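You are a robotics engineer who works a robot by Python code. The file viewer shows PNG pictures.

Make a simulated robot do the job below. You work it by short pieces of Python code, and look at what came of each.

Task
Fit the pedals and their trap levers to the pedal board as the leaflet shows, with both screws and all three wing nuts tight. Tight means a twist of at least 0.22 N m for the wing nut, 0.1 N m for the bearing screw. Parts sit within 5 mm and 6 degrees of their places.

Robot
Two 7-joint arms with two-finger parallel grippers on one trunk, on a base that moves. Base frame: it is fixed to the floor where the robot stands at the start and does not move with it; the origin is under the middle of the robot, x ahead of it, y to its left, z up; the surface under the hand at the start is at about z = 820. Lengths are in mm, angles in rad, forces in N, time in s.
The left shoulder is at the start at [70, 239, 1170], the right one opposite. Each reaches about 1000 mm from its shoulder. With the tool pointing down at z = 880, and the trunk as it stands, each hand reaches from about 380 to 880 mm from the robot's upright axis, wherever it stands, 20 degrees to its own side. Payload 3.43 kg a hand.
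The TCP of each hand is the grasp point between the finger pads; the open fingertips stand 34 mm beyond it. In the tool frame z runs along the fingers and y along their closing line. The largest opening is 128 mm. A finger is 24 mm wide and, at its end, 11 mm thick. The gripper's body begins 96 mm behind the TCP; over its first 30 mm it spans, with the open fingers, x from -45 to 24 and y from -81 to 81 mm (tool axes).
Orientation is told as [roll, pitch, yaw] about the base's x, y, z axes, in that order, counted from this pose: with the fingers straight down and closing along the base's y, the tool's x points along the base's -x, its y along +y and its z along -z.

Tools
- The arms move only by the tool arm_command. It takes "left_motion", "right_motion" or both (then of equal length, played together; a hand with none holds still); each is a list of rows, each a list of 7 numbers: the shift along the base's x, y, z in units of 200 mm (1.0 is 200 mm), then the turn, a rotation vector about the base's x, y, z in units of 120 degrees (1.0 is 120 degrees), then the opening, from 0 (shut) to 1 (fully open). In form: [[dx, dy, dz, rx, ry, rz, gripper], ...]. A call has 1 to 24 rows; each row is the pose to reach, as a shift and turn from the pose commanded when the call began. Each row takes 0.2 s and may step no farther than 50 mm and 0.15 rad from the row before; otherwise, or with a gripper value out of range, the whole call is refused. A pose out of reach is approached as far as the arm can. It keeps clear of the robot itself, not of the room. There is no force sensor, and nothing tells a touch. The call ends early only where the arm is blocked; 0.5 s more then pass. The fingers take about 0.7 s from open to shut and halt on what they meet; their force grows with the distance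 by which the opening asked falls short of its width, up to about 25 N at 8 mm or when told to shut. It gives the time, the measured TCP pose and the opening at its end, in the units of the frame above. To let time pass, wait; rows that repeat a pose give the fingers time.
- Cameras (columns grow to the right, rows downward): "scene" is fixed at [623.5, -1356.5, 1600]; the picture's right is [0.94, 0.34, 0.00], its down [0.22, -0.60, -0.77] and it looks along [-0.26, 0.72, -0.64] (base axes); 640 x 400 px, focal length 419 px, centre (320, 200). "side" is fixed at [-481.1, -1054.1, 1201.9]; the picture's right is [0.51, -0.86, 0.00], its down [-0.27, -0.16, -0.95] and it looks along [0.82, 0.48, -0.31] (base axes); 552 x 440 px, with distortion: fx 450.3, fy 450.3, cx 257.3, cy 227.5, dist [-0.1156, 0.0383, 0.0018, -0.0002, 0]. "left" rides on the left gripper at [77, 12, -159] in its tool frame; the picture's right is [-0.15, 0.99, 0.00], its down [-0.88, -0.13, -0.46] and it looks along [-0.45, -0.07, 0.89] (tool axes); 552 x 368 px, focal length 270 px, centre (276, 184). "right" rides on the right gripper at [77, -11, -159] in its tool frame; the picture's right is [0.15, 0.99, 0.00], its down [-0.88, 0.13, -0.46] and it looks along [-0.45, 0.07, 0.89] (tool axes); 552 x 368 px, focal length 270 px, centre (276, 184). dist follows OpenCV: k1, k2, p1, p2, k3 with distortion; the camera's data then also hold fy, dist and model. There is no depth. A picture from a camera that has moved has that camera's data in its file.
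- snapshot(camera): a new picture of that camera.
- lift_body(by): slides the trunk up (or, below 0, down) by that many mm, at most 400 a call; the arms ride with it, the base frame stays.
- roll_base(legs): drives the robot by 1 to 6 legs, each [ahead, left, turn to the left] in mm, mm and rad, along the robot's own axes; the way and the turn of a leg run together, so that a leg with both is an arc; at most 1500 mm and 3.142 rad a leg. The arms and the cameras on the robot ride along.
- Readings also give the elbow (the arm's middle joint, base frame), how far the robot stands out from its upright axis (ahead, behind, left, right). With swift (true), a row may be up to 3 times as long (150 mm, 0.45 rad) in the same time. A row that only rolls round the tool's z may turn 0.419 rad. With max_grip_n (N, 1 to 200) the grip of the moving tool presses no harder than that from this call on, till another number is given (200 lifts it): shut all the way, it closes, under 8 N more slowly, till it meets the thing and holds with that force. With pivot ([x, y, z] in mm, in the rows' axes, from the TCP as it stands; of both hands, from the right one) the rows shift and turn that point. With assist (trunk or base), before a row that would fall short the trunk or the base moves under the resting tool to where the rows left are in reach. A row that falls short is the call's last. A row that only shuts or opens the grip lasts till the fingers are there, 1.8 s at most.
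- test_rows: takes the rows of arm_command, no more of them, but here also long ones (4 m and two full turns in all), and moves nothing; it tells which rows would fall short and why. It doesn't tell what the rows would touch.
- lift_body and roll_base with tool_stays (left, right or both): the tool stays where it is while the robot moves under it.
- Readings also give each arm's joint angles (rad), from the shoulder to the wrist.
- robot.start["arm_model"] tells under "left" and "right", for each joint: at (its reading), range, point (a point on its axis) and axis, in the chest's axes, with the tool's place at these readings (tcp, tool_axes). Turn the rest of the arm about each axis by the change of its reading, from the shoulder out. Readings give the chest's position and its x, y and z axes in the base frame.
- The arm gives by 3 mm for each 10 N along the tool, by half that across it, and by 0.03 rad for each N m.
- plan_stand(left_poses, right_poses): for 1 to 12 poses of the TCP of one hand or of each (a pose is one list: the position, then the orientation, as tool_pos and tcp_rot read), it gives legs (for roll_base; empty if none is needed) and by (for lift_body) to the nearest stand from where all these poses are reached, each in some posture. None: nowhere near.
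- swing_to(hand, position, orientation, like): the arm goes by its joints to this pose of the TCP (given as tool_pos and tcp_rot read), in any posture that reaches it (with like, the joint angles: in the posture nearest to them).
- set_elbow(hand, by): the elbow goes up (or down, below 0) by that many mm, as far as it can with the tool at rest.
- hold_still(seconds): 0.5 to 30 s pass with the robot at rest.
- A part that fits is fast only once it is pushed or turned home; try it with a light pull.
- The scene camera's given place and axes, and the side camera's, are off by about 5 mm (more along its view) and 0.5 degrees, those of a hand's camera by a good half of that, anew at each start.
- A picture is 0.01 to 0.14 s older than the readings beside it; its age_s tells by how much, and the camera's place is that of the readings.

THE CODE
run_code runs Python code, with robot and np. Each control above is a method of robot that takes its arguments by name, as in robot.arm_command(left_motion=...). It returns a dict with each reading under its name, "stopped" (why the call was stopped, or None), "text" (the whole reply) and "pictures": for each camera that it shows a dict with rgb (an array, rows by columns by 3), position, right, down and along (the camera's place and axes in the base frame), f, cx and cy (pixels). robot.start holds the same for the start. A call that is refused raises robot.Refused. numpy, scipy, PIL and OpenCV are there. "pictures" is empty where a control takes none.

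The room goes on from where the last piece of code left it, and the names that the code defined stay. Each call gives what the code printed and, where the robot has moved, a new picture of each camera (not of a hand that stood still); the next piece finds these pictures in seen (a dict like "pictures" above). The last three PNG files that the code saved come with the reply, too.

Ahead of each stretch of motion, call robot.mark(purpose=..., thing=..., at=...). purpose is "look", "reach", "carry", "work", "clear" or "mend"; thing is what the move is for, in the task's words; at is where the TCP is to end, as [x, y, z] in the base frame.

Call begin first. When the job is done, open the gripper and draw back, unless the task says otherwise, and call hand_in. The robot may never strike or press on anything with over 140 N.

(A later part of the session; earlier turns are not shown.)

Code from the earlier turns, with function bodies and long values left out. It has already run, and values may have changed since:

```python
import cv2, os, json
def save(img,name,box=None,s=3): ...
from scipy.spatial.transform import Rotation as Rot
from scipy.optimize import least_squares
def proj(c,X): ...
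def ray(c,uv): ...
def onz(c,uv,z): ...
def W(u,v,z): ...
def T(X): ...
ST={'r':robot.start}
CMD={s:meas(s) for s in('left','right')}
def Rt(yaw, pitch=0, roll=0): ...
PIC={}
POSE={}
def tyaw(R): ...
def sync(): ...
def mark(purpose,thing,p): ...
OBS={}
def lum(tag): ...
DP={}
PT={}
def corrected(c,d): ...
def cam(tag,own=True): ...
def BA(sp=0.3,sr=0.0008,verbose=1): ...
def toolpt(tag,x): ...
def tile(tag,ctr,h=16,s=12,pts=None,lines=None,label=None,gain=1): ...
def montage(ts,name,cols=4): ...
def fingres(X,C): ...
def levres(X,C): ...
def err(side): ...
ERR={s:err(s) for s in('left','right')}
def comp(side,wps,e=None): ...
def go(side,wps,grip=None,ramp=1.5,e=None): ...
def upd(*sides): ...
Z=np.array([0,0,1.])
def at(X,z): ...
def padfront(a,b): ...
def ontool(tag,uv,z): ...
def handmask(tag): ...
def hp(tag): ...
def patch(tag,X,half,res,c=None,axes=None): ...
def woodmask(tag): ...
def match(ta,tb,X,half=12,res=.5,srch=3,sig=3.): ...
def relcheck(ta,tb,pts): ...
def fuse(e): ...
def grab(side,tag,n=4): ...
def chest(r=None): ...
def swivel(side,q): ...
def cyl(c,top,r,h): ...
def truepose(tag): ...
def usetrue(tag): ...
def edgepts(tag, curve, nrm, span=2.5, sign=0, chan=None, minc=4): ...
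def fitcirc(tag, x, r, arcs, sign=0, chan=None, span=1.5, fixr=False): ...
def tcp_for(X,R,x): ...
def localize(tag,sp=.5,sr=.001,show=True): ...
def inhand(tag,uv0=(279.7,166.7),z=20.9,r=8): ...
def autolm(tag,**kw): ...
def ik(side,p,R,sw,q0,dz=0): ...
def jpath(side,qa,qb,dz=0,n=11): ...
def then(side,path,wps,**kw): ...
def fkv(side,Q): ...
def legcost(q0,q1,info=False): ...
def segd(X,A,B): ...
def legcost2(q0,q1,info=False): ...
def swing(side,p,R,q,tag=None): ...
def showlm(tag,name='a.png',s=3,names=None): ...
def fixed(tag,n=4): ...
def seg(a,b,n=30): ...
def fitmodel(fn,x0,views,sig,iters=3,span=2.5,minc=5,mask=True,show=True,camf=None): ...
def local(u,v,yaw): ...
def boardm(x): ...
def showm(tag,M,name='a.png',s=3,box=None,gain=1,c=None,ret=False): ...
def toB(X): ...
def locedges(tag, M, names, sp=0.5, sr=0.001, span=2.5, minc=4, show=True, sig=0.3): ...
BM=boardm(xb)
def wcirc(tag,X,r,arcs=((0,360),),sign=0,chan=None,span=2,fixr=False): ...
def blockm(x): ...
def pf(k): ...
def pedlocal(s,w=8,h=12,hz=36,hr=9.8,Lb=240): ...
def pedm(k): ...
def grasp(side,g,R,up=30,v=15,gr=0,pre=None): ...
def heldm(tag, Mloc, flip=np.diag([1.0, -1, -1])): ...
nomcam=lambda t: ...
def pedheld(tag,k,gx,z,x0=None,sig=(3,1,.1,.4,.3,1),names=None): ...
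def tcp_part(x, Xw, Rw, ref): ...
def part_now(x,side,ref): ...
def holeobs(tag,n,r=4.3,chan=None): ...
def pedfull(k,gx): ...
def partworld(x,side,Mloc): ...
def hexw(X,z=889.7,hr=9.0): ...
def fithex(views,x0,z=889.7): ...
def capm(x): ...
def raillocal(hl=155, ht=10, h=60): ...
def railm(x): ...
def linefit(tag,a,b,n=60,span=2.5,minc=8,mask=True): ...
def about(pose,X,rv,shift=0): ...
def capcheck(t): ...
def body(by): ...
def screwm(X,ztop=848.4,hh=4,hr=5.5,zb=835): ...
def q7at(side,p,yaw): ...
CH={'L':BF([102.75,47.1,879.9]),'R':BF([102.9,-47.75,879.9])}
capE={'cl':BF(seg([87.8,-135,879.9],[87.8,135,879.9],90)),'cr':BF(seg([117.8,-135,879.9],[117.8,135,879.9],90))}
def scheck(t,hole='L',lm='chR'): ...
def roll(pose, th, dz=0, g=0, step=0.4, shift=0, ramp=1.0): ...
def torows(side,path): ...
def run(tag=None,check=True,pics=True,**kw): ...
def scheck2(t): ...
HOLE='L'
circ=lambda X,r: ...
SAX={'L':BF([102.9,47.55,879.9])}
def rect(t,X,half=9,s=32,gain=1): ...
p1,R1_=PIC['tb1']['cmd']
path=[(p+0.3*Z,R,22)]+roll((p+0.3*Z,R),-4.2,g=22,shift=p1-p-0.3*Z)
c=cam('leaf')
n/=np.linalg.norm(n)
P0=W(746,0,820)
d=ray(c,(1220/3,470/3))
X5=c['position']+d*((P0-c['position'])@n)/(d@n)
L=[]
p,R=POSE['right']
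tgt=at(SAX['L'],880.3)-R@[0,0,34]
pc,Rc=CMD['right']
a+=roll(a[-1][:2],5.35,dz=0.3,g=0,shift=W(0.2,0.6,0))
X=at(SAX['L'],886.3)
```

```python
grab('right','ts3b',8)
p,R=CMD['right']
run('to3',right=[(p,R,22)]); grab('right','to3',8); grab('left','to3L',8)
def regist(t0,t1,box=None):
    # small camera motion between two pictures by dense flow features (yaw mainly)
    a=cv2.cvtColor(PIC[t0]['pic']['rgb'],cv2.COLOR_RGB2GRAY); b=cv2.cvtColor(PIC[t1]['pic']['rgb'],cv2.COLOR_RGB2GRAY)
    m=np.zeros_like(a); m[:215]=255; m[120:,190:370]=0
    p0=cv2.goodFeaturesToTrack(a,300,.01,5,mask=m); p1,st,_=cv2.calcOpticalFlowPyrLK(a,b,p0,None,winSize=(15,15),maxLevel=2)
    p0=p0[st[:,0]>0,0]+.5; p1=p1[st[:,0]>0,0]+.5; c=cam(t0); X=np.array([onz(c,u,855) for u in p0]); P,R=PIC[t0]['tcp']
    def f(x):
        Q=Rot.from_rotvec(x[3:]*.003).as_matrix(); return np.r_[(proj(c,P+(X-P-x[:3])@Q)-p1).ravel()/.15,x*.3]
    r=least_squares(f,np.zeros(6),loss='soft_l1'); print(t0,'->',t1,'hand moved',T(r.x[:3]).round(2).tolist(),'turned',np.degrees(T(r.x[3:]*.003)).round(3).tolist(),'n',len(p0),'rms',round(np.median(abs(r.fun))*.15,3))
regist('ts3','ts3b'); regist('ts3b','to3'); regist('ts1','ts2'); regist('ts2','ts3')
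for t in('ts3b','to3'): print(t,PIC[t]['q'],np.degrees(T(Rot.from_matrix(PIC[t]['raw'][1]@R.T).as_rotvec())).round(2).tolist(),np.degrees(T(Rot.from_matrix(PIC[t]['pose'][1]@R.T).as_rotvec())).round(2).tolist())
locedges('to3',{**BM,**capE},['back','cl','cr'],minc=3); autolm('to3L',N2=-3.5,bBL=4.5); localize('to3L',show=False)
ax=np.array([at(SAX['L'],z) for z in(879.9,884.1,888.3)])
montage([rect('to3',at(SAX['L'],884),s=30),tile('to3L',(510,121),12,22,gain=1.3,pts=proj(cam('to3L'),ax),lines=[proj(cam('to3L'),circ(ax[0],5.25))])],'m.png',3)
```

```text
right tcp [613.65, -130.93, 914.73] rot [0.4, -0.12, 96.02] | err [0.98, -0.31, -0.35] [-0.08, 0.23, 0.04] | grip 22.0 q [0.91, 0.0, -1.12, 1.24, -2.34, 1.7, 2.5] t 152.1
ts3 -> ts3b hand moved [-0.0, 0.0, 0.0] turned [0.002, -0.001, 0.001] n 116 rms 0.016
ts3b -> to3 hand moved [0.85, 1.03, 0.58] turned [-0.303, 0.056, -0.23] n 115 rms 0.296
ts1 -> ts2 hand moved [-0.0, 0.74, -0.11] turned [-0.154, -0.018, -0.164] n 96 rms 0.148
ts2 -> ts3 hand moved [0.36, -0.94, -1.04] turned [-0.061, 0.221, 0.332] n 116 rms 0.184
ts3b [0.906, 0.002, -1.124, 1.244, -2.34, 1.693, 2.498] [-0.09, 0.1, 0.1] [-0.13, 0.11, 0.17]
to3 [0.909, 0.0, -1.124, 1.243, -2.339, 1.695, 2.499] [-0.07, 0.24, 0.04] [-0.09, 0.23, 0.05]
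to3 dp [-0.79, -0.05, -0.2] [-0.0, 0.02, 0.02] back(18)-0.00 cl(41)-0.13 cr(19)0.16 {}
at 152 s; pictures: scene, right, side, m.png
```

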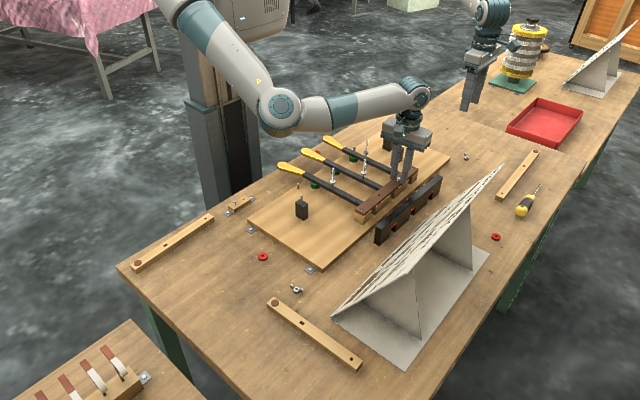

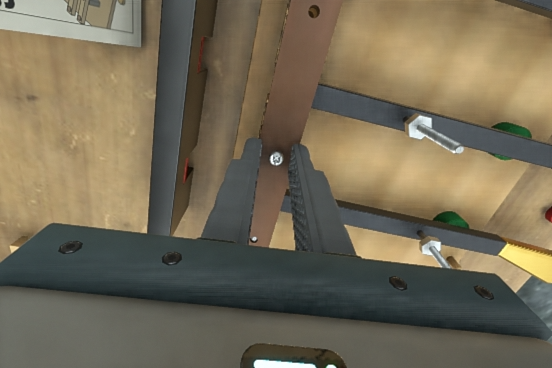

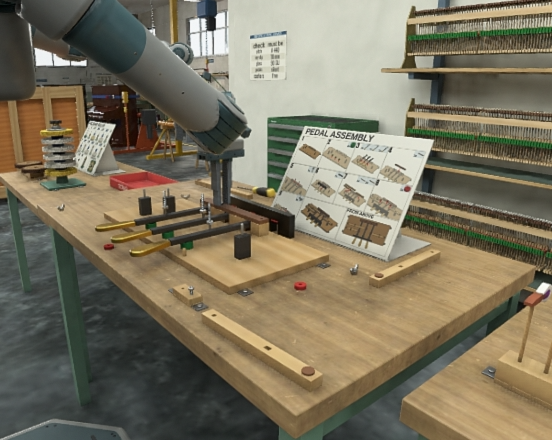

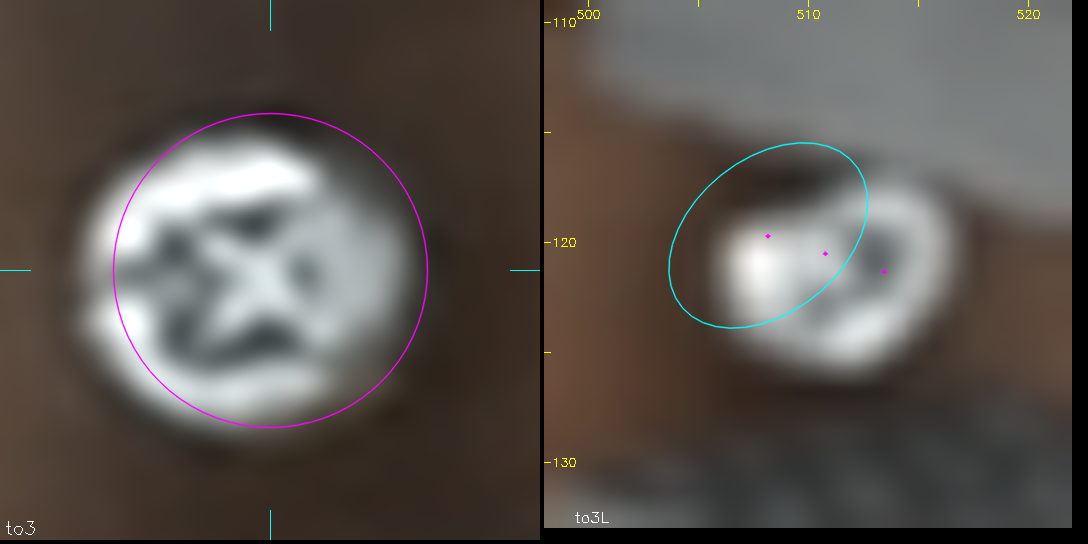

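```python
def stroke(side,th,dz,gopen=22,shift=0,up=0.5):
    # from the open hand at the stroke's end pose: wind back, pinch, turn clockwise, open
    pc,Rc=CMD[side]
    a=roll((pc,Rc),-th,g=gopen,shift=shift+up*Z); a+=[(a[-1][0],a[-1][1],0)]
    a+=roll(a[-1][:2],th,dz=dz+up,g=0,shift=-np.array(shift)); a+=[a[-1]]
    return a+[(a[-1][0],a[-1][1],gopen)]
mark('work','bearing screw',POSE['right'][0])
run('to4',right=stroke('right',5.498,0.3,shift=W(-0.3,-0.6,0)))
def sview(t,prev):
    grab('right',t,8); grab('left',t+'L',8); locedges(t,{**BM,**capE},['back','cl','cr'],minc=3); DP[t+'L']=DP[prev[0]+'L']
    ax=np.array([at(SAX[HOLE],z) for z in(879.9,884.1,888.3)]); ks=prev+[t]
    montage([rect(k,at(SAX[HOLE],886),s=24) for k in ks]+[tile(k+'L',proj(cam(prev[0]+'L'),ax[1])[0],12,18,gain=1.3,pts=proj(cam(prev[0]+'L'),ax)) for k in ks],'m.png',len(ks))
sview('to4',['to3'])
```

```text
right tcp [614.24, -131.97, 913.99] rot [0.07, -0.05, 96.1] | err [1.56, -1.35, -0.8] [-0.11, -0.1, 0.12] | grip 22.0 q [0.92, 0.01, -1.15, 1.25, -2.32, 1.68, 2.52] t 160.4
to4 dp [0.23, 0.05, 0.02] [0.01, -0.02, -0.0] back(18)-0.07 cl(42)0.00 cr(22)0.10 {}
at 160 s; pictures: scene, side, m.png
```

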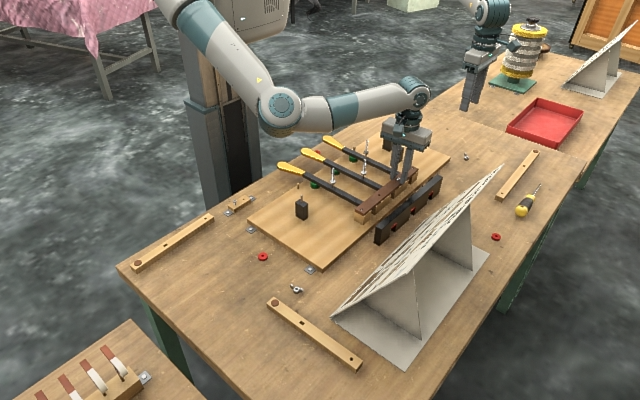

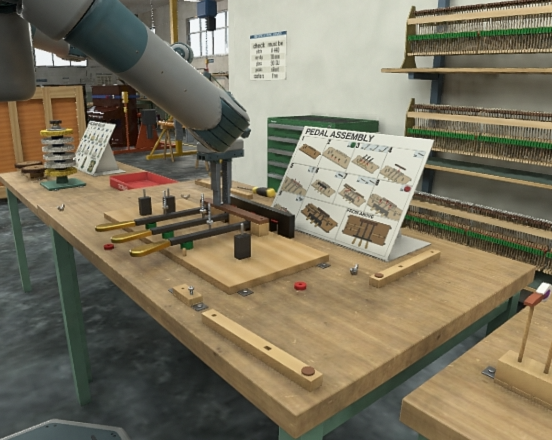

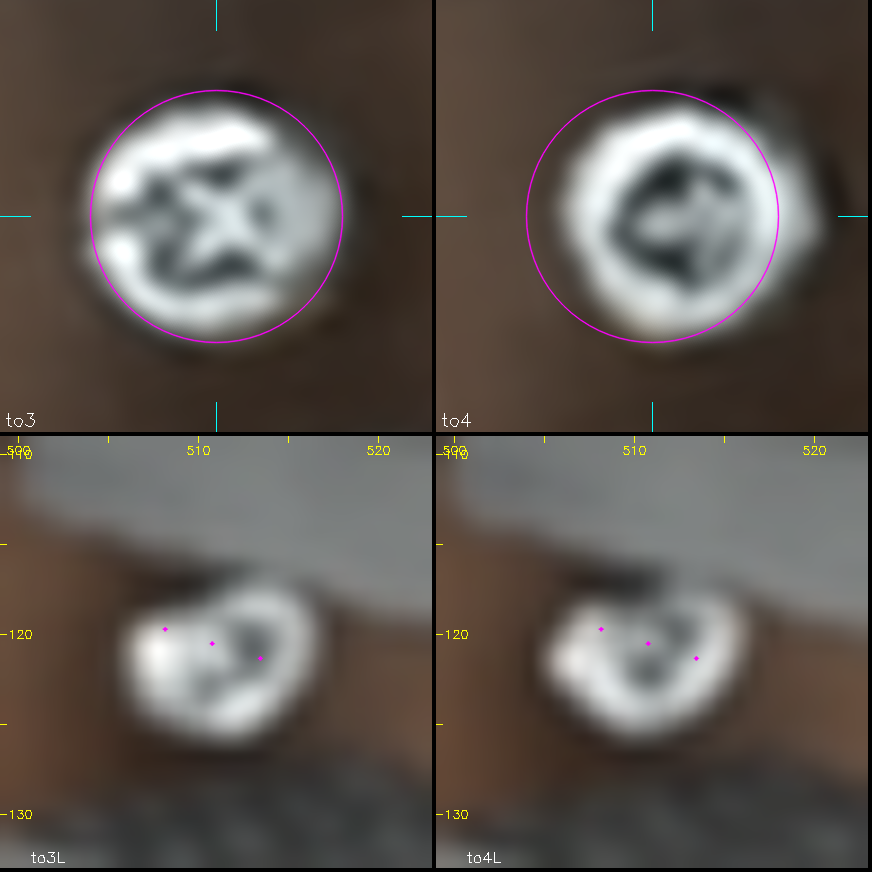

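```python
mark('work','bearing screw',POSE['right'][0])
for k in(5,6,7):
    run(f'to{k}',right=stroke('right',5.498,0.0,shift=W(-0.3,-0.3,0),up=0.9)); grab('left',f'to{k}L',8); DP[f'to{k}L']=DP['to3L']
    if k<7: locedges(f'to{k}',{**BM,**capE},['back','cl','cr'],minc=3,show=False)
sview('to7',['to3','to4','to5','to6'])
```

```text
right tcp [614.59, -131.13, 913.5] rot [0.45, -0.07, 95.94] | err [1.92, -0.51, -1.29] [-0.14, 0.27, -0.04] | grip 21.8 q [0.92, 0.01, -1.15, 1.24, -2.31, 1.68, 2.51] t 168.5
right tcp [613.64, -130.75, 914.52] rot [0.39, -0.17, 95.94] | err [0.96, -0.13, -0.27] [-0.03, 0.23, -0.04] | grip 22.3 q [0.93, 0.01, -1.17, 1.25, -2.3, 1.67, 2.52] t 176.6
right tcp [613.9, -131.7, 913.18] rot [0.17, -0.11, 95.91] | err [1.23, -1.08, -1.6] [-0.07, 0.01, -0.06] | grip 22.2 q [0.94, 0.02, -1.18, 1.25, -2.29, 1.66, 2.53] t 184.7
to7 dp [0.15, 0.06, -0.03] [0.0, -0.01, -0.02] back(18)-0.05 cl(42)-0.05 cr(17)0.45 {}
at 185 s; pictures: scene, side
```

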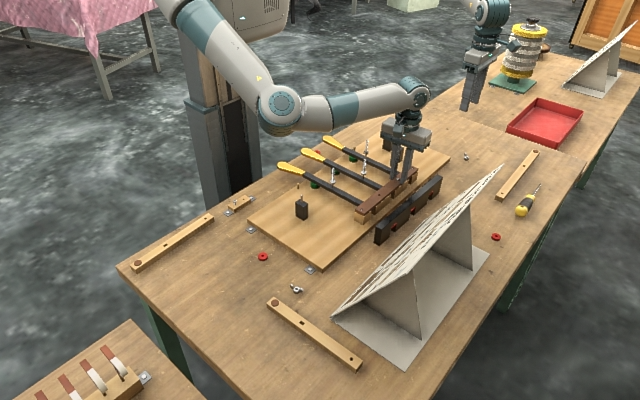

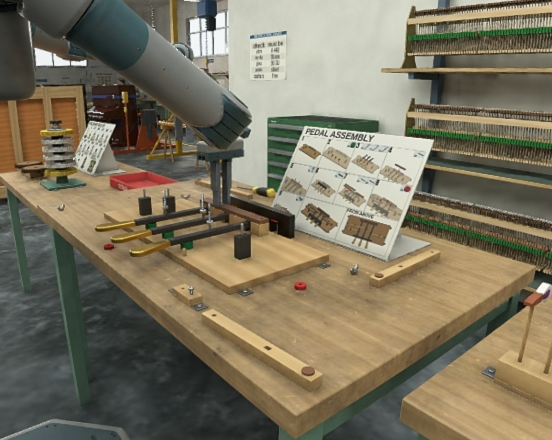

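```python
ks=['to3','to4','to5','to6','to7']; ax=np.array([at(SAX[HOLE],z) for z in(879.9,884.1,888.3)])
montage([rect(k,at(SAX[HOLE],885),s=20) for k in ks]+[tile(k+'L',proj(cam('to3L'),ax[1])[0],10,18,gain=1.3,pts=proj(cam('to3L'),ax),lines=[proj(cam('to3L'),circ(ax[0],5.25))]) for k in ks],'n.png',len(ks))
```

```text
at 185 s; pictures: n.png
```

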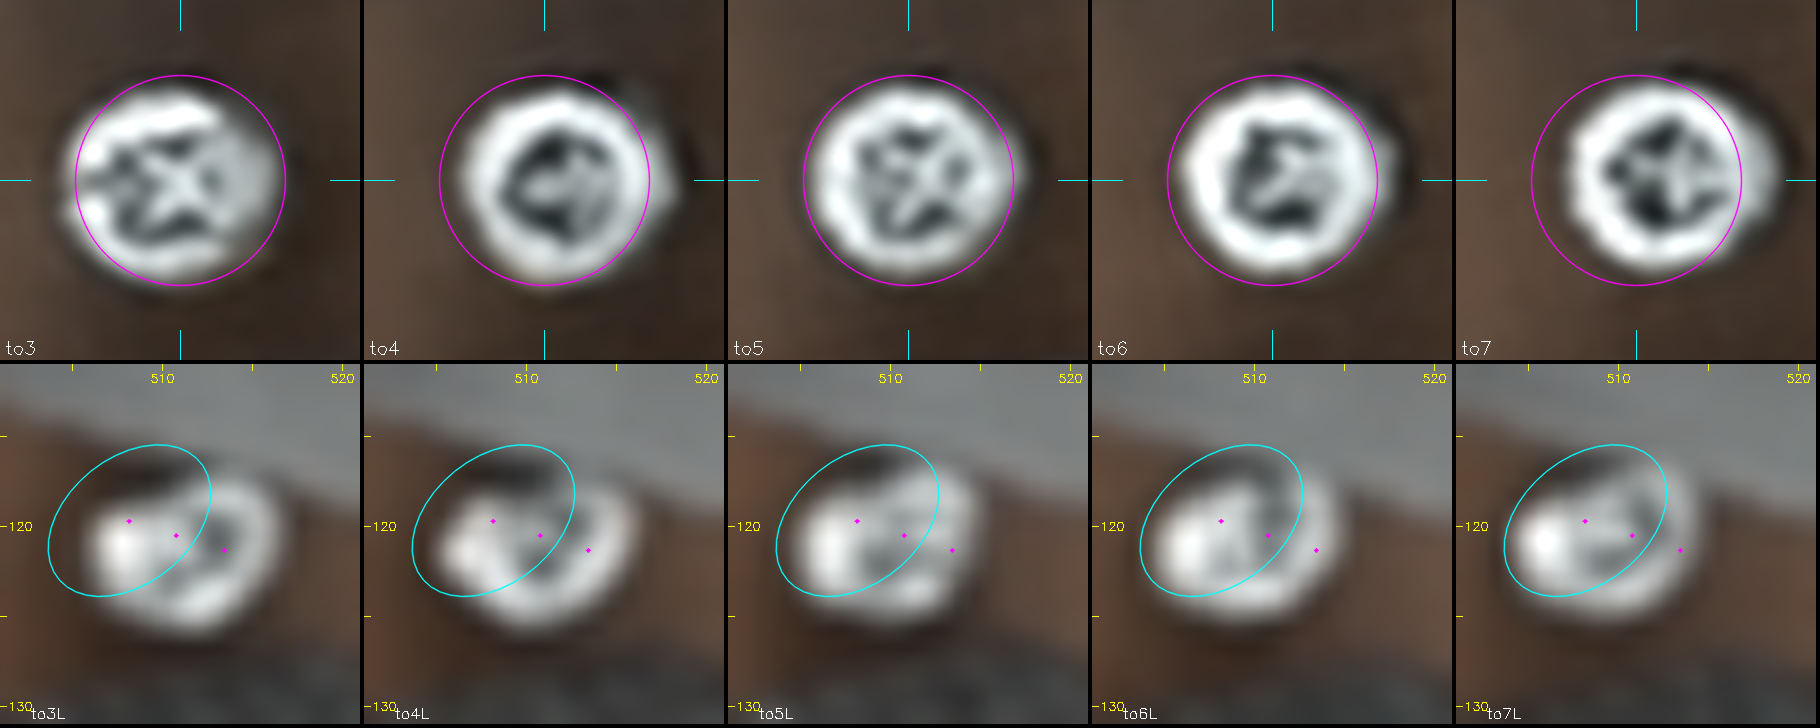

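```python
a=stroke('right',5.498,0.0,shift=W(-0.3,-0.3,0),up=0.5)
run('ts8',right=a[:-1]); grab('right','ts8',8)
run('to8',right=a[-1:]); sview('to8',['to6','to7']); regist('ts8','to8')
R=CMD['right'][1]
for t in('ts3b','to3','to4','to5','to6','to7','ts8','to8'): print(t,PIC[t]['q'][6],np.degrees(T(Rot.from_matrix(PIC[t]['raw'][1]@R.T).as_rotvec())).round(2).tolist(),np.degrees(T(Rot.from_matrix(PIC[t]['pose'][1]@R.T).as_rotvec())).round(2).tolist())
import shutil; shutil.copy('m.png','n2.png')
```

```text
right tcp [613.05, -133.58, 914.13] rot [0.1, 0.18, 96.01] | err [0.38, -2.96, -0.65] [-0.35, -0.1, 0.03] | grip 9.0 q [0.94, 0.02, -1.19, 1.25, -2.28, 1.66, 2.54] t 192.3
right tcp [612.8, -131.23, 913.05] rot [0.56, -0.22, 95.74] | err [0.12, -0.61, -1.74] [0.0, 0.4, -0.23] | grip 22.0 q [0.94, 0.02, -1.19, 1.24, -2.28, 1.66, 2.54] t 192.9
to8 dp [-0.76, -0.04, -0.2] [-0.01, 0.04, -0.0] back(18)0.12 cl(38)0.02 cr(25)-0.11 {}
ts8 -> to8 hand moved [0.09, 1.86, -1.46] turned [0.258, 0.37, -0.427] n 90 rms 0.152
ts3b 2.498 [-0.09, 0.1, 0.1] [-0.13, 0.11, 0.17]
to3 2.499 [-0.07, 0.24, 0.04] [-0.09, 0.23, 0.05]
to4 2.517 [-0.12, -0.08, 0.08] [-0.11, -0.11, 0.16]
to5 2.512 [-0.08, 0.38, -0.01] [-0.19, 0.16, -0.06]
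to6 2.522 [-0.08, 0.22, -0.01] [0.03, 0.25, -0.06]
to7 2.531 [-0.07, -0.05, -0.06] [-0.07, 0.06, -0.06]
ts8 2.538 [-0.36, -0.07, 0.02] [-0.33, -0.14, 0.05]
to8 2.538 [-0.01, 0.38, -0.18] [0.01, 0.42, -0.29]
at 193 s; pictures: scene, side, m.png, n2.png
```

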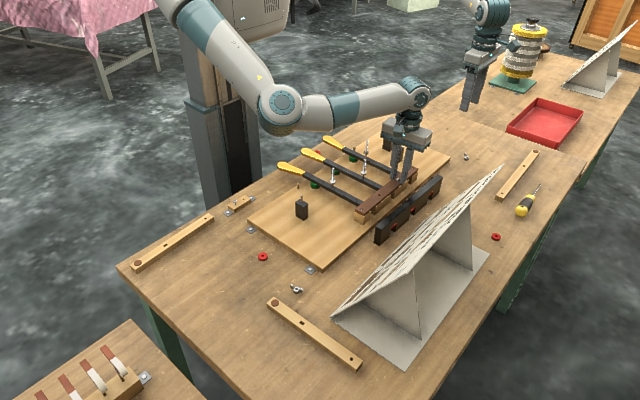

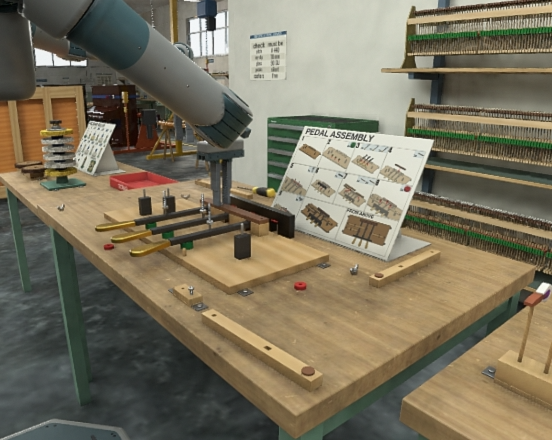

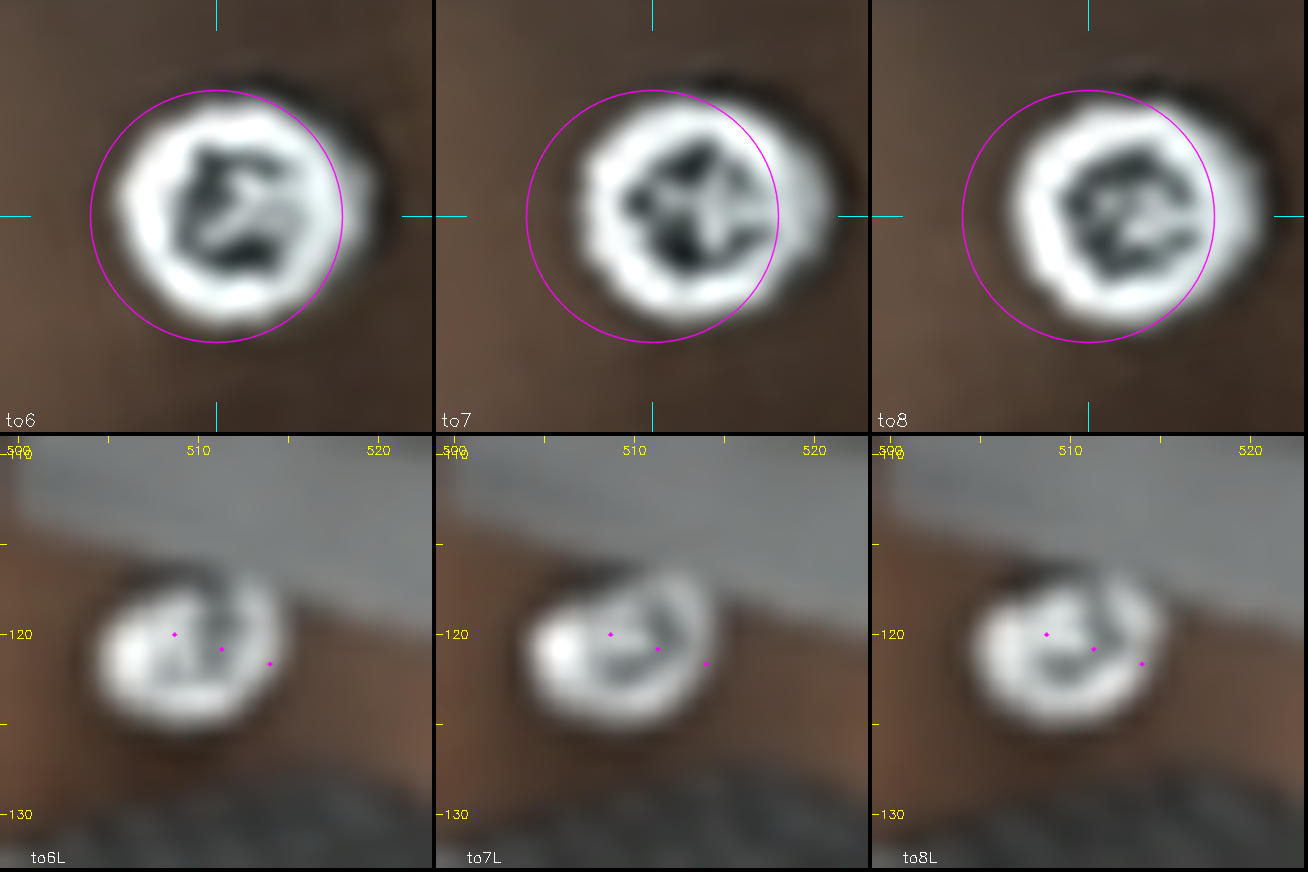

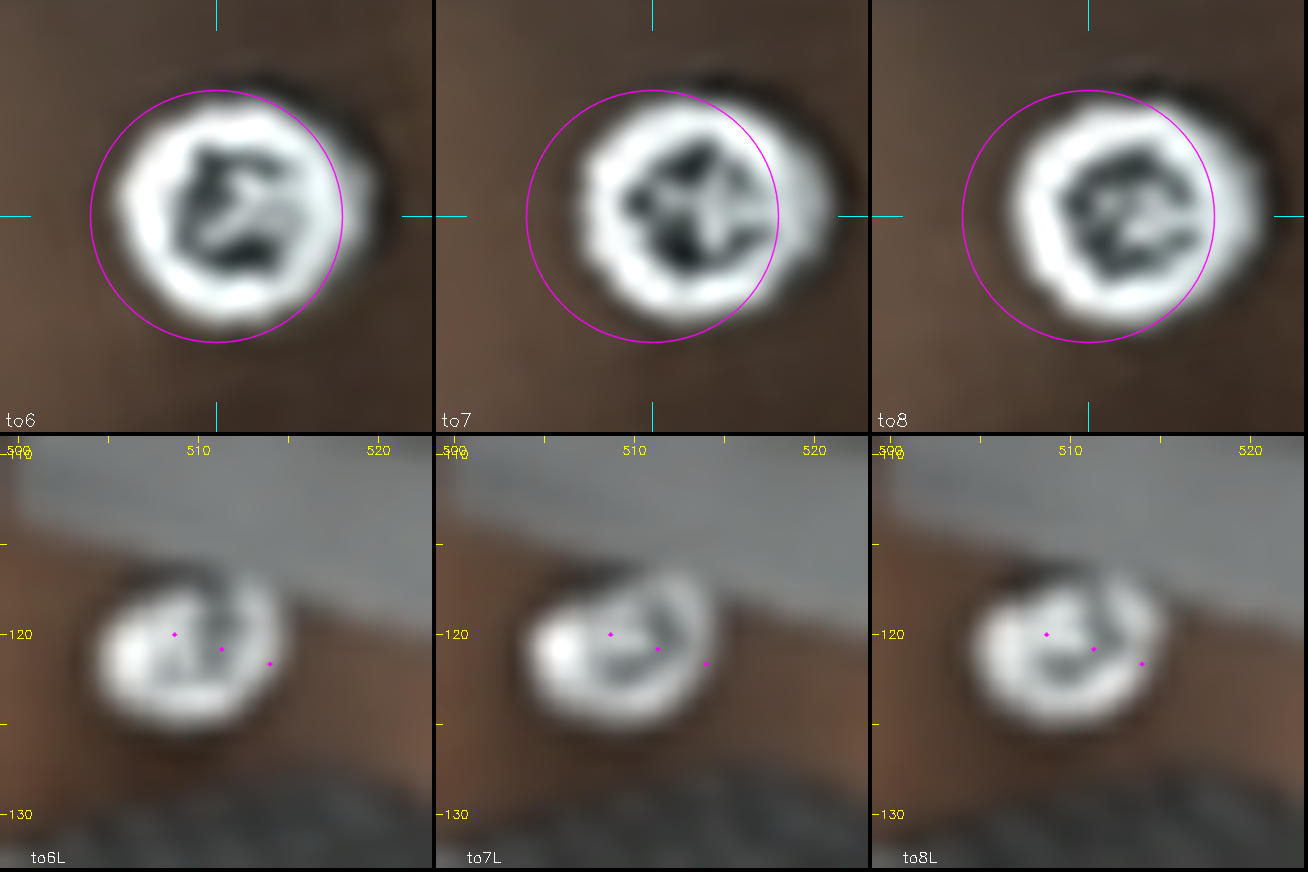

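```python
def shiftpx(t0,t1,boxes):
    o=[]
    for b in boxes:
        a=lum(t0)[b[1]:b[3],b[0]:b[2]].astype('f'); c=lum(t1)[b[1]:b[3],b[0]:b[2]].astype('f')
        M=np.eye(2,3,dtype='f'); _,M=cv2.findTransformECC(a,c,M,cv2.MOTION_TRANSLATION,(3,100,1e-6),None,1); o.append(M[:,2])
    return np.array(o)
save(PIC['to8L']['pic']['rgb'],'a.png',(400,40,552,220),6)
for k in('to4','to5','to6','to7','to8'):
    print(k,np.round(shiftpx('to3L',k+'L',[(420,90,480,150),(450,130,500,190),(430,50,490,105)]),2).tolist(),PIC[k+'L']['pose'][0].tolist())
def edge1(t,y0,y1,x0,x1):
    v=lum(t)[y0:y1,x0:x1].mean(0); return np.round(v).astype(int).tolist()
for k in('to3','to4','to5','to6','to7','to8'): print(k,edge1(k+'L',119,123,501,519))
```

```text
to4 [[-0.029999999329447746, -0.05000000074505806], [-0.07000000029802322, -0.029999999329447746], [-0.25, -0.029999999329447746]] [667.1, -105.3, 1062.1]
to5 [[-0.2199999988079071, 0.05000000074505806], [-0.2199999988079071, 0.10000000149011612], [-0.27000001072883606, -0.03999999910593033]] [667.1, -105.4, 1062.1]
to6 [[-0.27000001072883606, 0.15000000596046448], [-0.27000001072883606, 0.28999999165534973], [-0.07999999821186066, -0.009999999776482582]] [667.8, -105.2, 1060.1]
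to7 [[-0.33000001311302185, 0.11999999731779099], [-0.25, 0.2199999988079071], [-0.27000001072883606, -0.05000000074505806]] [667.8, -105.2, 1060.1]
to8 [[0.05999999865889549, 0.03999999910593033], [-0.009999999776482582, 0.5099999904632568], [-0.25, -0.07000000029802322]] [667.9, -104.9, 1060.0]
to3 [55, 51, 46, 45, 54, 104, 159, 160, 144, 138, 126, 101, 104, 131, 128, 83, 53, 54]
to4 [54, 51, 46, 45, 84, 138, 159, 149, 121, 104, 98, 108, 137, 147, 107, 64, 55, 59]
to5 [57, 53, 49, 62, 120, 172, 164, 132, 115, 113, 127, 134, 121, 87, 60, 57, 59, 60]
to6 [58, 54, 50, 81, 143, 175, 161, 149, 141, 108, 108, 135, 137, 95, 61, 57, 61, 65]
to7 [57, 52, 49, 99, 162, 172, 145, 131, 123, 117, 105, 114, 110, 74, 54, 56, 58, 60]
to8 [55, 52, 48, 64, 122, 166, 158, 144, 135, 129, 119, 130, 136, 100, 65, 57, 59, 61]
at 193 s; pictures: a.png
```

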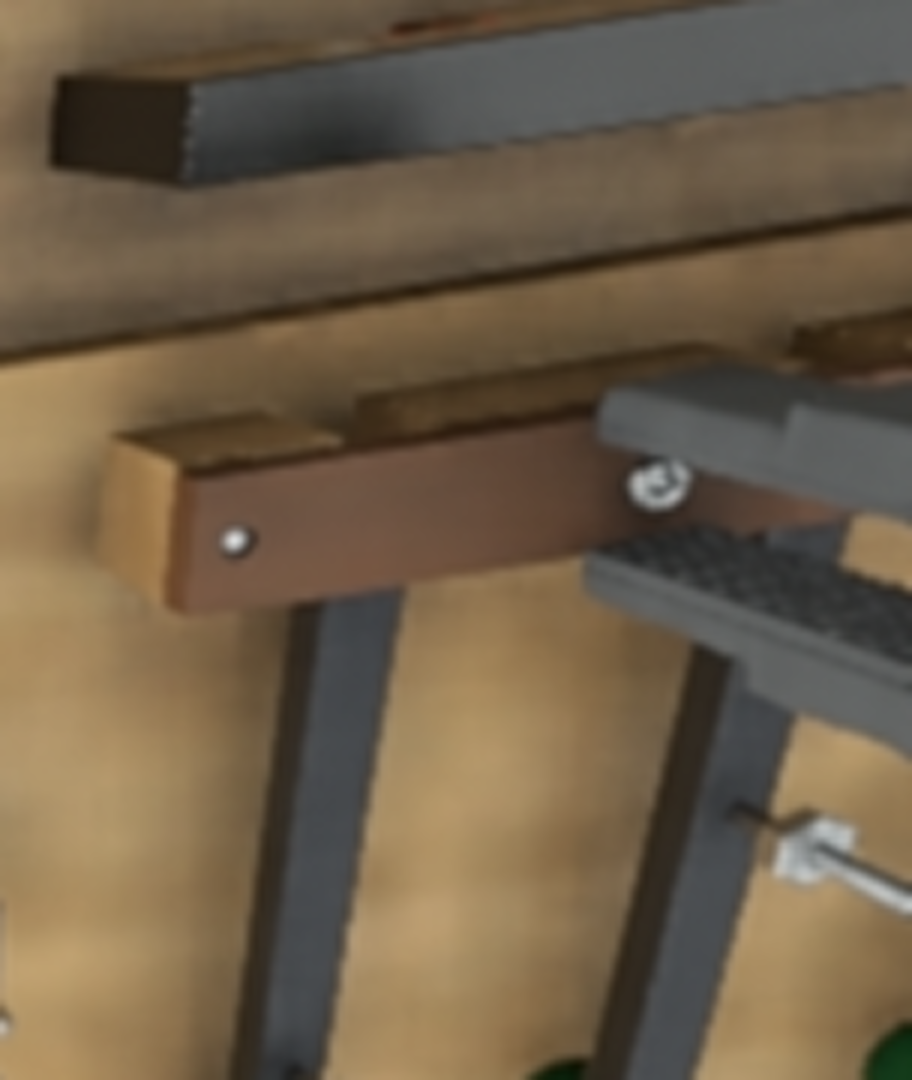

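```python
for t in('hS_r','aS1','gS1','hs1','hs2','hs3','hs4','hs5'):
    e=PIC[t]; print(t,T(e['tcp'][0]),tyaw(e['tcp'][1]).round(1),'err',T(e['tcp'][0]-e['cmd'][0]),np.round(e['q'],2).tolist(),e['grip'])
print(T(PT['sc1']),T(PT['sc2']),{k:v for k,v in OBS.items() if k[1]=='sc2'})
p,R=POSE['right']; s2=PT['sc2']
E_S=(PIC['aS1']['tcp'][0]-PIC['aS1']['cmd'][0],PIC['aS1']['tcp'][1]@PIC['aS1']['cmd'][1].T)
path=go('right',[dict(p=p+25*Z,R=Rt(98),v=30,b=12)])
path=go('right',[dict(p=p+25*Z,R=Rt(100),v=30,b=12),dict(p=W(590,-170,1000),R=Rt(140),w=.14),dict(p=W(440,-400,1000),R=Rt(240),w=.14),dict(p=at(s2,960),R=Rt(310),w=.14,b=25),dict(p=at(s2,905),R=Rt(315),v=30)],e=E_S)
print(len(path))
try: run('hS2',right=path,check='only')
except RuntimeError as e: print(e)
```

```text
hS_r [ 308.5 -459.9  916.1] [ -0.3  -0.3 -44.9] err [ 1.7  1.1 -1.6] [0.89, 1.02, -1.7, 2.45, -2.36, 1.43, -0.84] 30.8
aS1 [ 307.3 -462.6  876. ] [ -0.1   0.4 -45. ] err [ 0.9 -0.8 -1.4] [0.83, 1.01, -1.72, 2.36, -2.42, 1.35, -0.87] 21.6
gS1 [ 308.  -461.2  876.9] [  0.2   0.2 -45. ] err [ 1.5 -0.7 -0.1] [0.82, 1.0, -1.72, 2.36, -2.43, 1.35, -0.87] 10.4
hs1 [ 613.7 -130.3  943.5] [-0.1  0.2 45.4] err [ 1.7  0.7 -1.5] [1.29, 0.06, -1.7, 1.3, -1.82, 1.36, -2.66] 10.4
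hs2 [ 612.4 -132.2  934.8] [-0.2 -0.2 44.9] err [ 0.7  0.1 -0.2] [1.27, 0.07, -1.7, 1.3, -1.83, 1.35, -2.65] 10.4
hs3 [ 613.2 -132.5  924.7] [ 0.3 -0.2 45.4] err [ 0.7 -0.8 -1.7] [1.26, 0.07, -1.71, 1.28, -1.83, 1.33, -2.67] 10.4
hs4 [ 612.9 -132.7  917.5] [ 0.4 -0.1 45.4] err [ 0.5 -1.5 -2. ] [1.25, 0.06, -1.71, 1.26, -1.83, 1.32, -2.68] 10.4
hs5 [ 613.6 -131.1  915.4] [ 0.3 -0.1 45.4] err [ 1.3  0.1 -0.8] [1.25, 0.06, -1.71, 1.26, -1.84, 1.32, -2.68] 10.5
[ 307.5 -461.8  848. ] [ 308.2 -493.8  848.1] {('hpR', 'sc2'): (array([440.5, 249.5]), 0.5), ('sw0', 'sc2'): (array([130. , 148.5]), 0.5), ('hp1_r', 'sc2'): (array([256.2, 237.5]), 0.5), ('start_r', 'sc2'): (array([272.5, 112.2]), 0.5), ('pR1_r', 'sc2'): (array([185.5, 131.2]), 0.5)}
31
not run (31 rows): every row is in reach
at 193 s; pictures: scene, side
```

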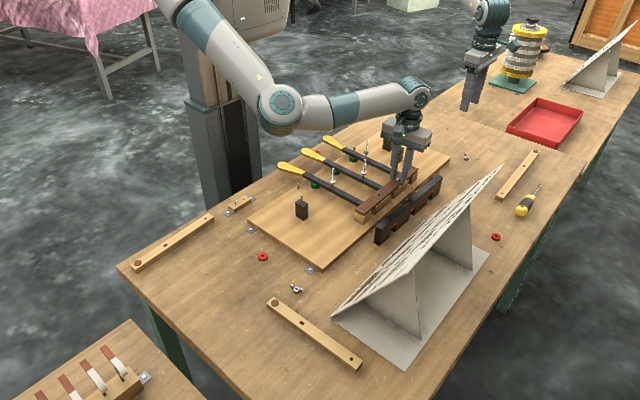

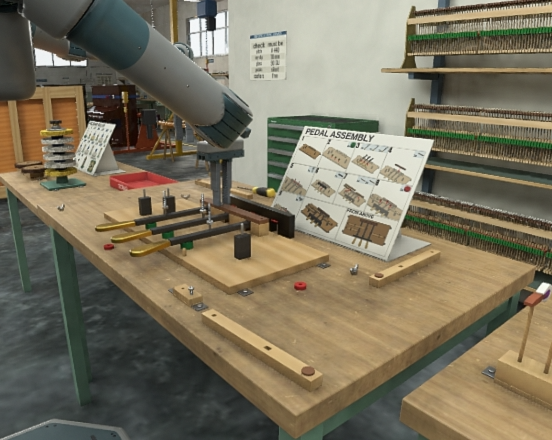

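```python
mark('reach','bearing screw',at(s2,876))
run('hS2',right=path)
upd('right')
c=cam('hS2'); print(proj(c,PT['sc2']),{n:proj(c,PT[n]).round(1).tolist() for n in('hb1','hb2','Cr','Cs','bFR','R2')})
montage([tile('hS2',proj(c,PT['sc2'])[0],16,16,pts=proj(c,[PT['sc2']])),tile('hS_r',proj(cam('hS_r'),PT['sc1'])[0],16,16,pts=proj(cam('hS_r'),[PT['sc1']])),tile('hS_r',proj(cam('hS_r'),PT['sc2'])[0],16,16,pts=proj(cam('hS_r'),[PT['sc2']]))],'a.png',3)
print({k:v for k,v in OBS.items() if k[0] in('hS_r','aS1')})
```

```text
right tcp [308.13, -493.08, 906.23] rot [0.07, -0.31, -44.92] | err [0.9, -0.07, -0.18] [-0.15, 0.09, 0.01] | grip 22.0 q [0.95, 1.11, -1.8, 2.43, -2.38, 1.32, -0.9] t 200.7
[[274.6 145.9]] {'hb1': [[251.1, 154.7]], 'hb2': [[331.5, 96.2]], 'Cr': [[188.5, 189.3]], 'Cs': [[109.6, 256.9]], 'bFR': [[308.1, 225.3]], 'R2': [[320.7, 296.6]]}
{('hS_r', 'hb2'): (array([300.3, 114.3]), 0.35), ('hS_r', 'Cr'): (array([169.2, 200.4]), 0.2), ('aS1', 'Cr'): (array([154.3, 224.2]), 0.2)}
at 201 s; pictures: scene, right, side, a.png
```

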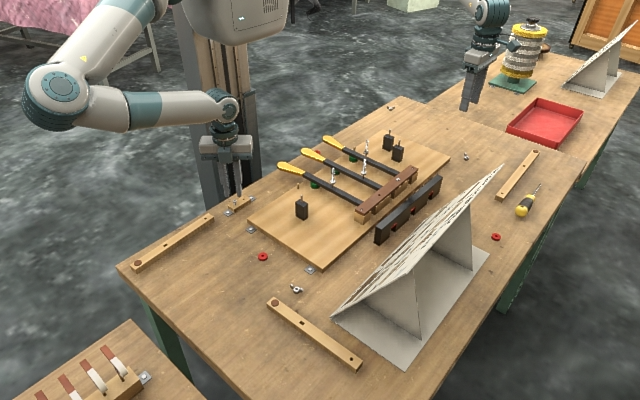

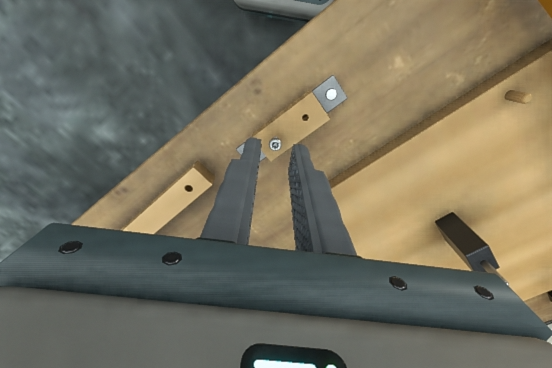

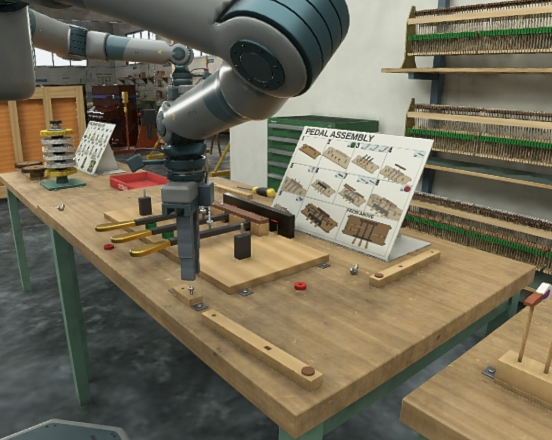

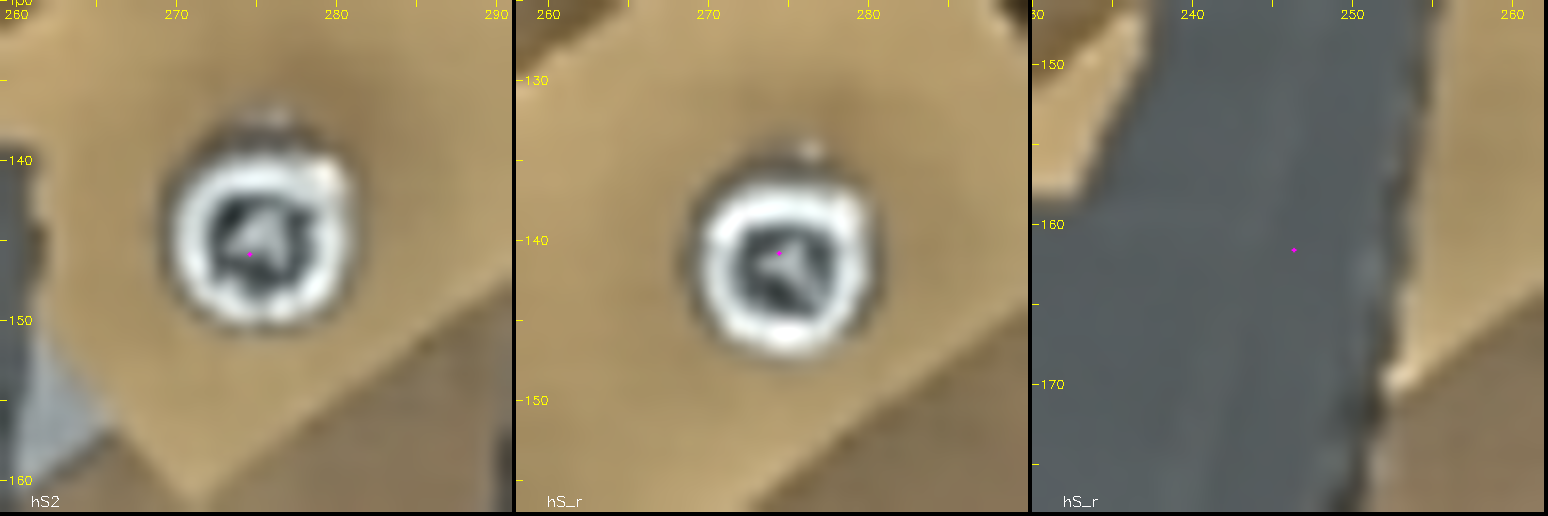

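```python
autolm('hS2',hb2=4.5,Cr=-4.5); localize('hS2')
X=onz(cam('hS2'),(275.1,145.1),848.0); X1=onz(cam('hS_r'),(274.8,141.8),848.0); print(T(X),T(X1), T(truepose('gS1')[0]))
g=at(X,876.5)
a=go('right',[dict(p=g,R=Rt(315),v=14)]); a+=[a[-1]]
run('aS2',right=a); upd('right')
print(ontool('aS2',(275,160),28))
montage([tile('aS2',(275,158),20,12,pts=proj(cam('aS2',False),toolpt('aS2',[[0,0,28]]))),tile('aS1',(275,158),20,12,pts=proj(cam('aS1',False),toolpt('aS1',[[0,0,28]])))],'a.png',3)
```

```text
hS2 dp [-0.06, 0.65, -0.16] [0.03, 0.01, -0.01] {'hb2': [0.3, 0.2], 'Cr': [-0.1, 0.0]}
[ 308.4 -493.6  848. ] [ 308.4 -462.1  848. ] [ 308.  -461.2  876.9]
right tcp [307.77, -493.52, 874.77] rot [0.1, 0.12, -44.91] | err [0.64, -0.42, -1.43] [-0.01, 0.08, 0.09] | grip 22.0 q [0.92, 1.08, -1.83, 2.35, -2.42, 1.25, -0.9] t 201.9
[-0.5 -0.1 28. ]
at 202 s; pictures: scene, right, side, a.png
```

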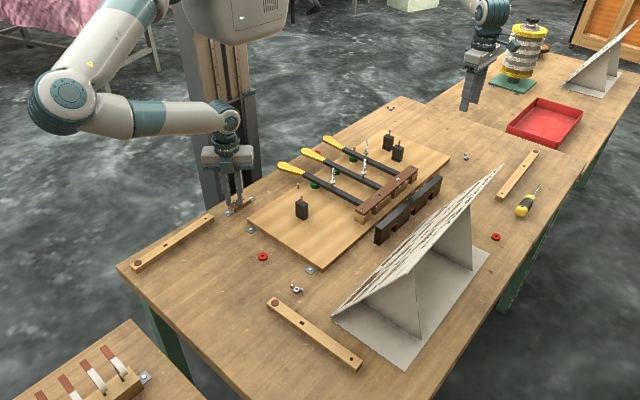

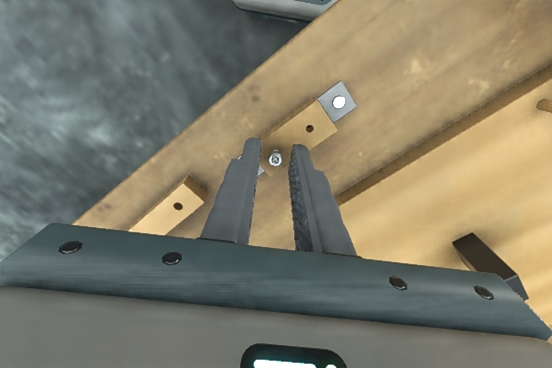

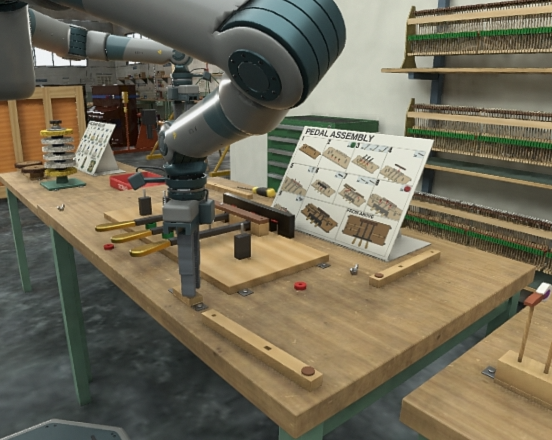

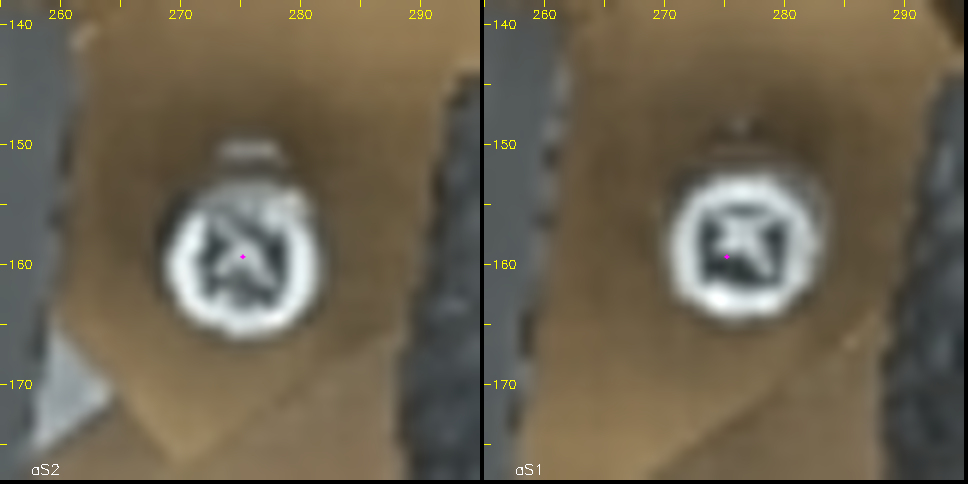

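```python
p,R=CMD['right']
run('gS2',right=[(p+1.3*Z,R,22),(p+1.3*Z,R,0),(p+1.3*Z,R,0)],max_grip_n=12); upd('right')
assert 9.5<ST['r']['right_grip_width']<11
p,R=POSE['right']; HOLE='R'
E_H=(np.mean([PIC[t]['tcp'][0]-PIC[t]['cmd'][0] for t in('hs1','hs2','hs3','hs4','hs5')],0),np.eye(3))
hov=at(CH['R'],937.5)
mark('carry','bearing screw',at(CH['R'],915))
a=go('right',[dict(p=p+32*Z,v=14,b=8)],ramp=1.0)[:-1]
a=go('right',[dict(p=p+30*Z,R=R,v=14,b=6),dict(p=p+75*Z+W(15,8,0),R=Rt(320),v=40,b=30),dict(p=W(420,-450,1005),R=Rt(345)),dict(p=hov+W(-25,-25,68),R=Rt(392),b=35),dict(p=hov+22*Z,R=Rt(397),v=35,b=12),dict(p=hov,v=14)],e=(0.5*(E_H[0]+ERR['right'][0]),np.eye(3))); a+=[a[-1]]
run('hr1',right=a)
locedges('hr1',{**BM,**capE},['back','cl','cr'],minc=3)
c=cam('hr1'); print({n:proj(c,PT[n]).round(1).tolist() for n in('chL','chR','cpR','cpL','pinR','R2','N1')})
montage([tile(t,(275,152),22,12,pts=np.r_[proj(cam(t,False),toolpt(t,[[0,0,28],[0,0,51.5]])),proj(cam(t),[h])],gain=1.2) for t,h in(('hr1',CH['R']),('hs2',CH['L']),('gS2',PT['sc2']))],'a.png',3)
```

```text
right tcp [307.21, -493.36, 876.76] rot [-0.02, 0.31, -44.95] | err [0.08, -0.26, -0.73] [0.04, 0.3, 0.05] | grip 10.0 q [0.92, 1.08, -1.83, 2.35, -2.42, 1.25, -0.9] t 203.2
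right tcp [615.32, -227.64, 936.94] rot [-0.14, 0.16, 36.97] | err [0.95, -1.47, -1.56] [-0.21, 0.05, -0.03] | grip 10.0 q [1.31, 0.27, -1.74, 1.47, -1.81, 1.31, -2.54] t 208.0
hr1 dp [-0.43, 0.32, 0.27] [0.03, 0.05, -0.31] back(29)-0.02 cl(43)0.06 cr(19)-0.15 {}
{'chL': [[349.1, 213.5]], 'chR': [[277.4, 146.5]], 'cpR': [[200.9, 70.8]], 'cpL': [[397.1, 257.2]], 'pinR': [[177.9, -406.9]], 'R2': [[-80.2, -546.7]], 'N1': [[-184.6, -258.4]]}
at 208 s; pictures: scene, right, side, a.png
```

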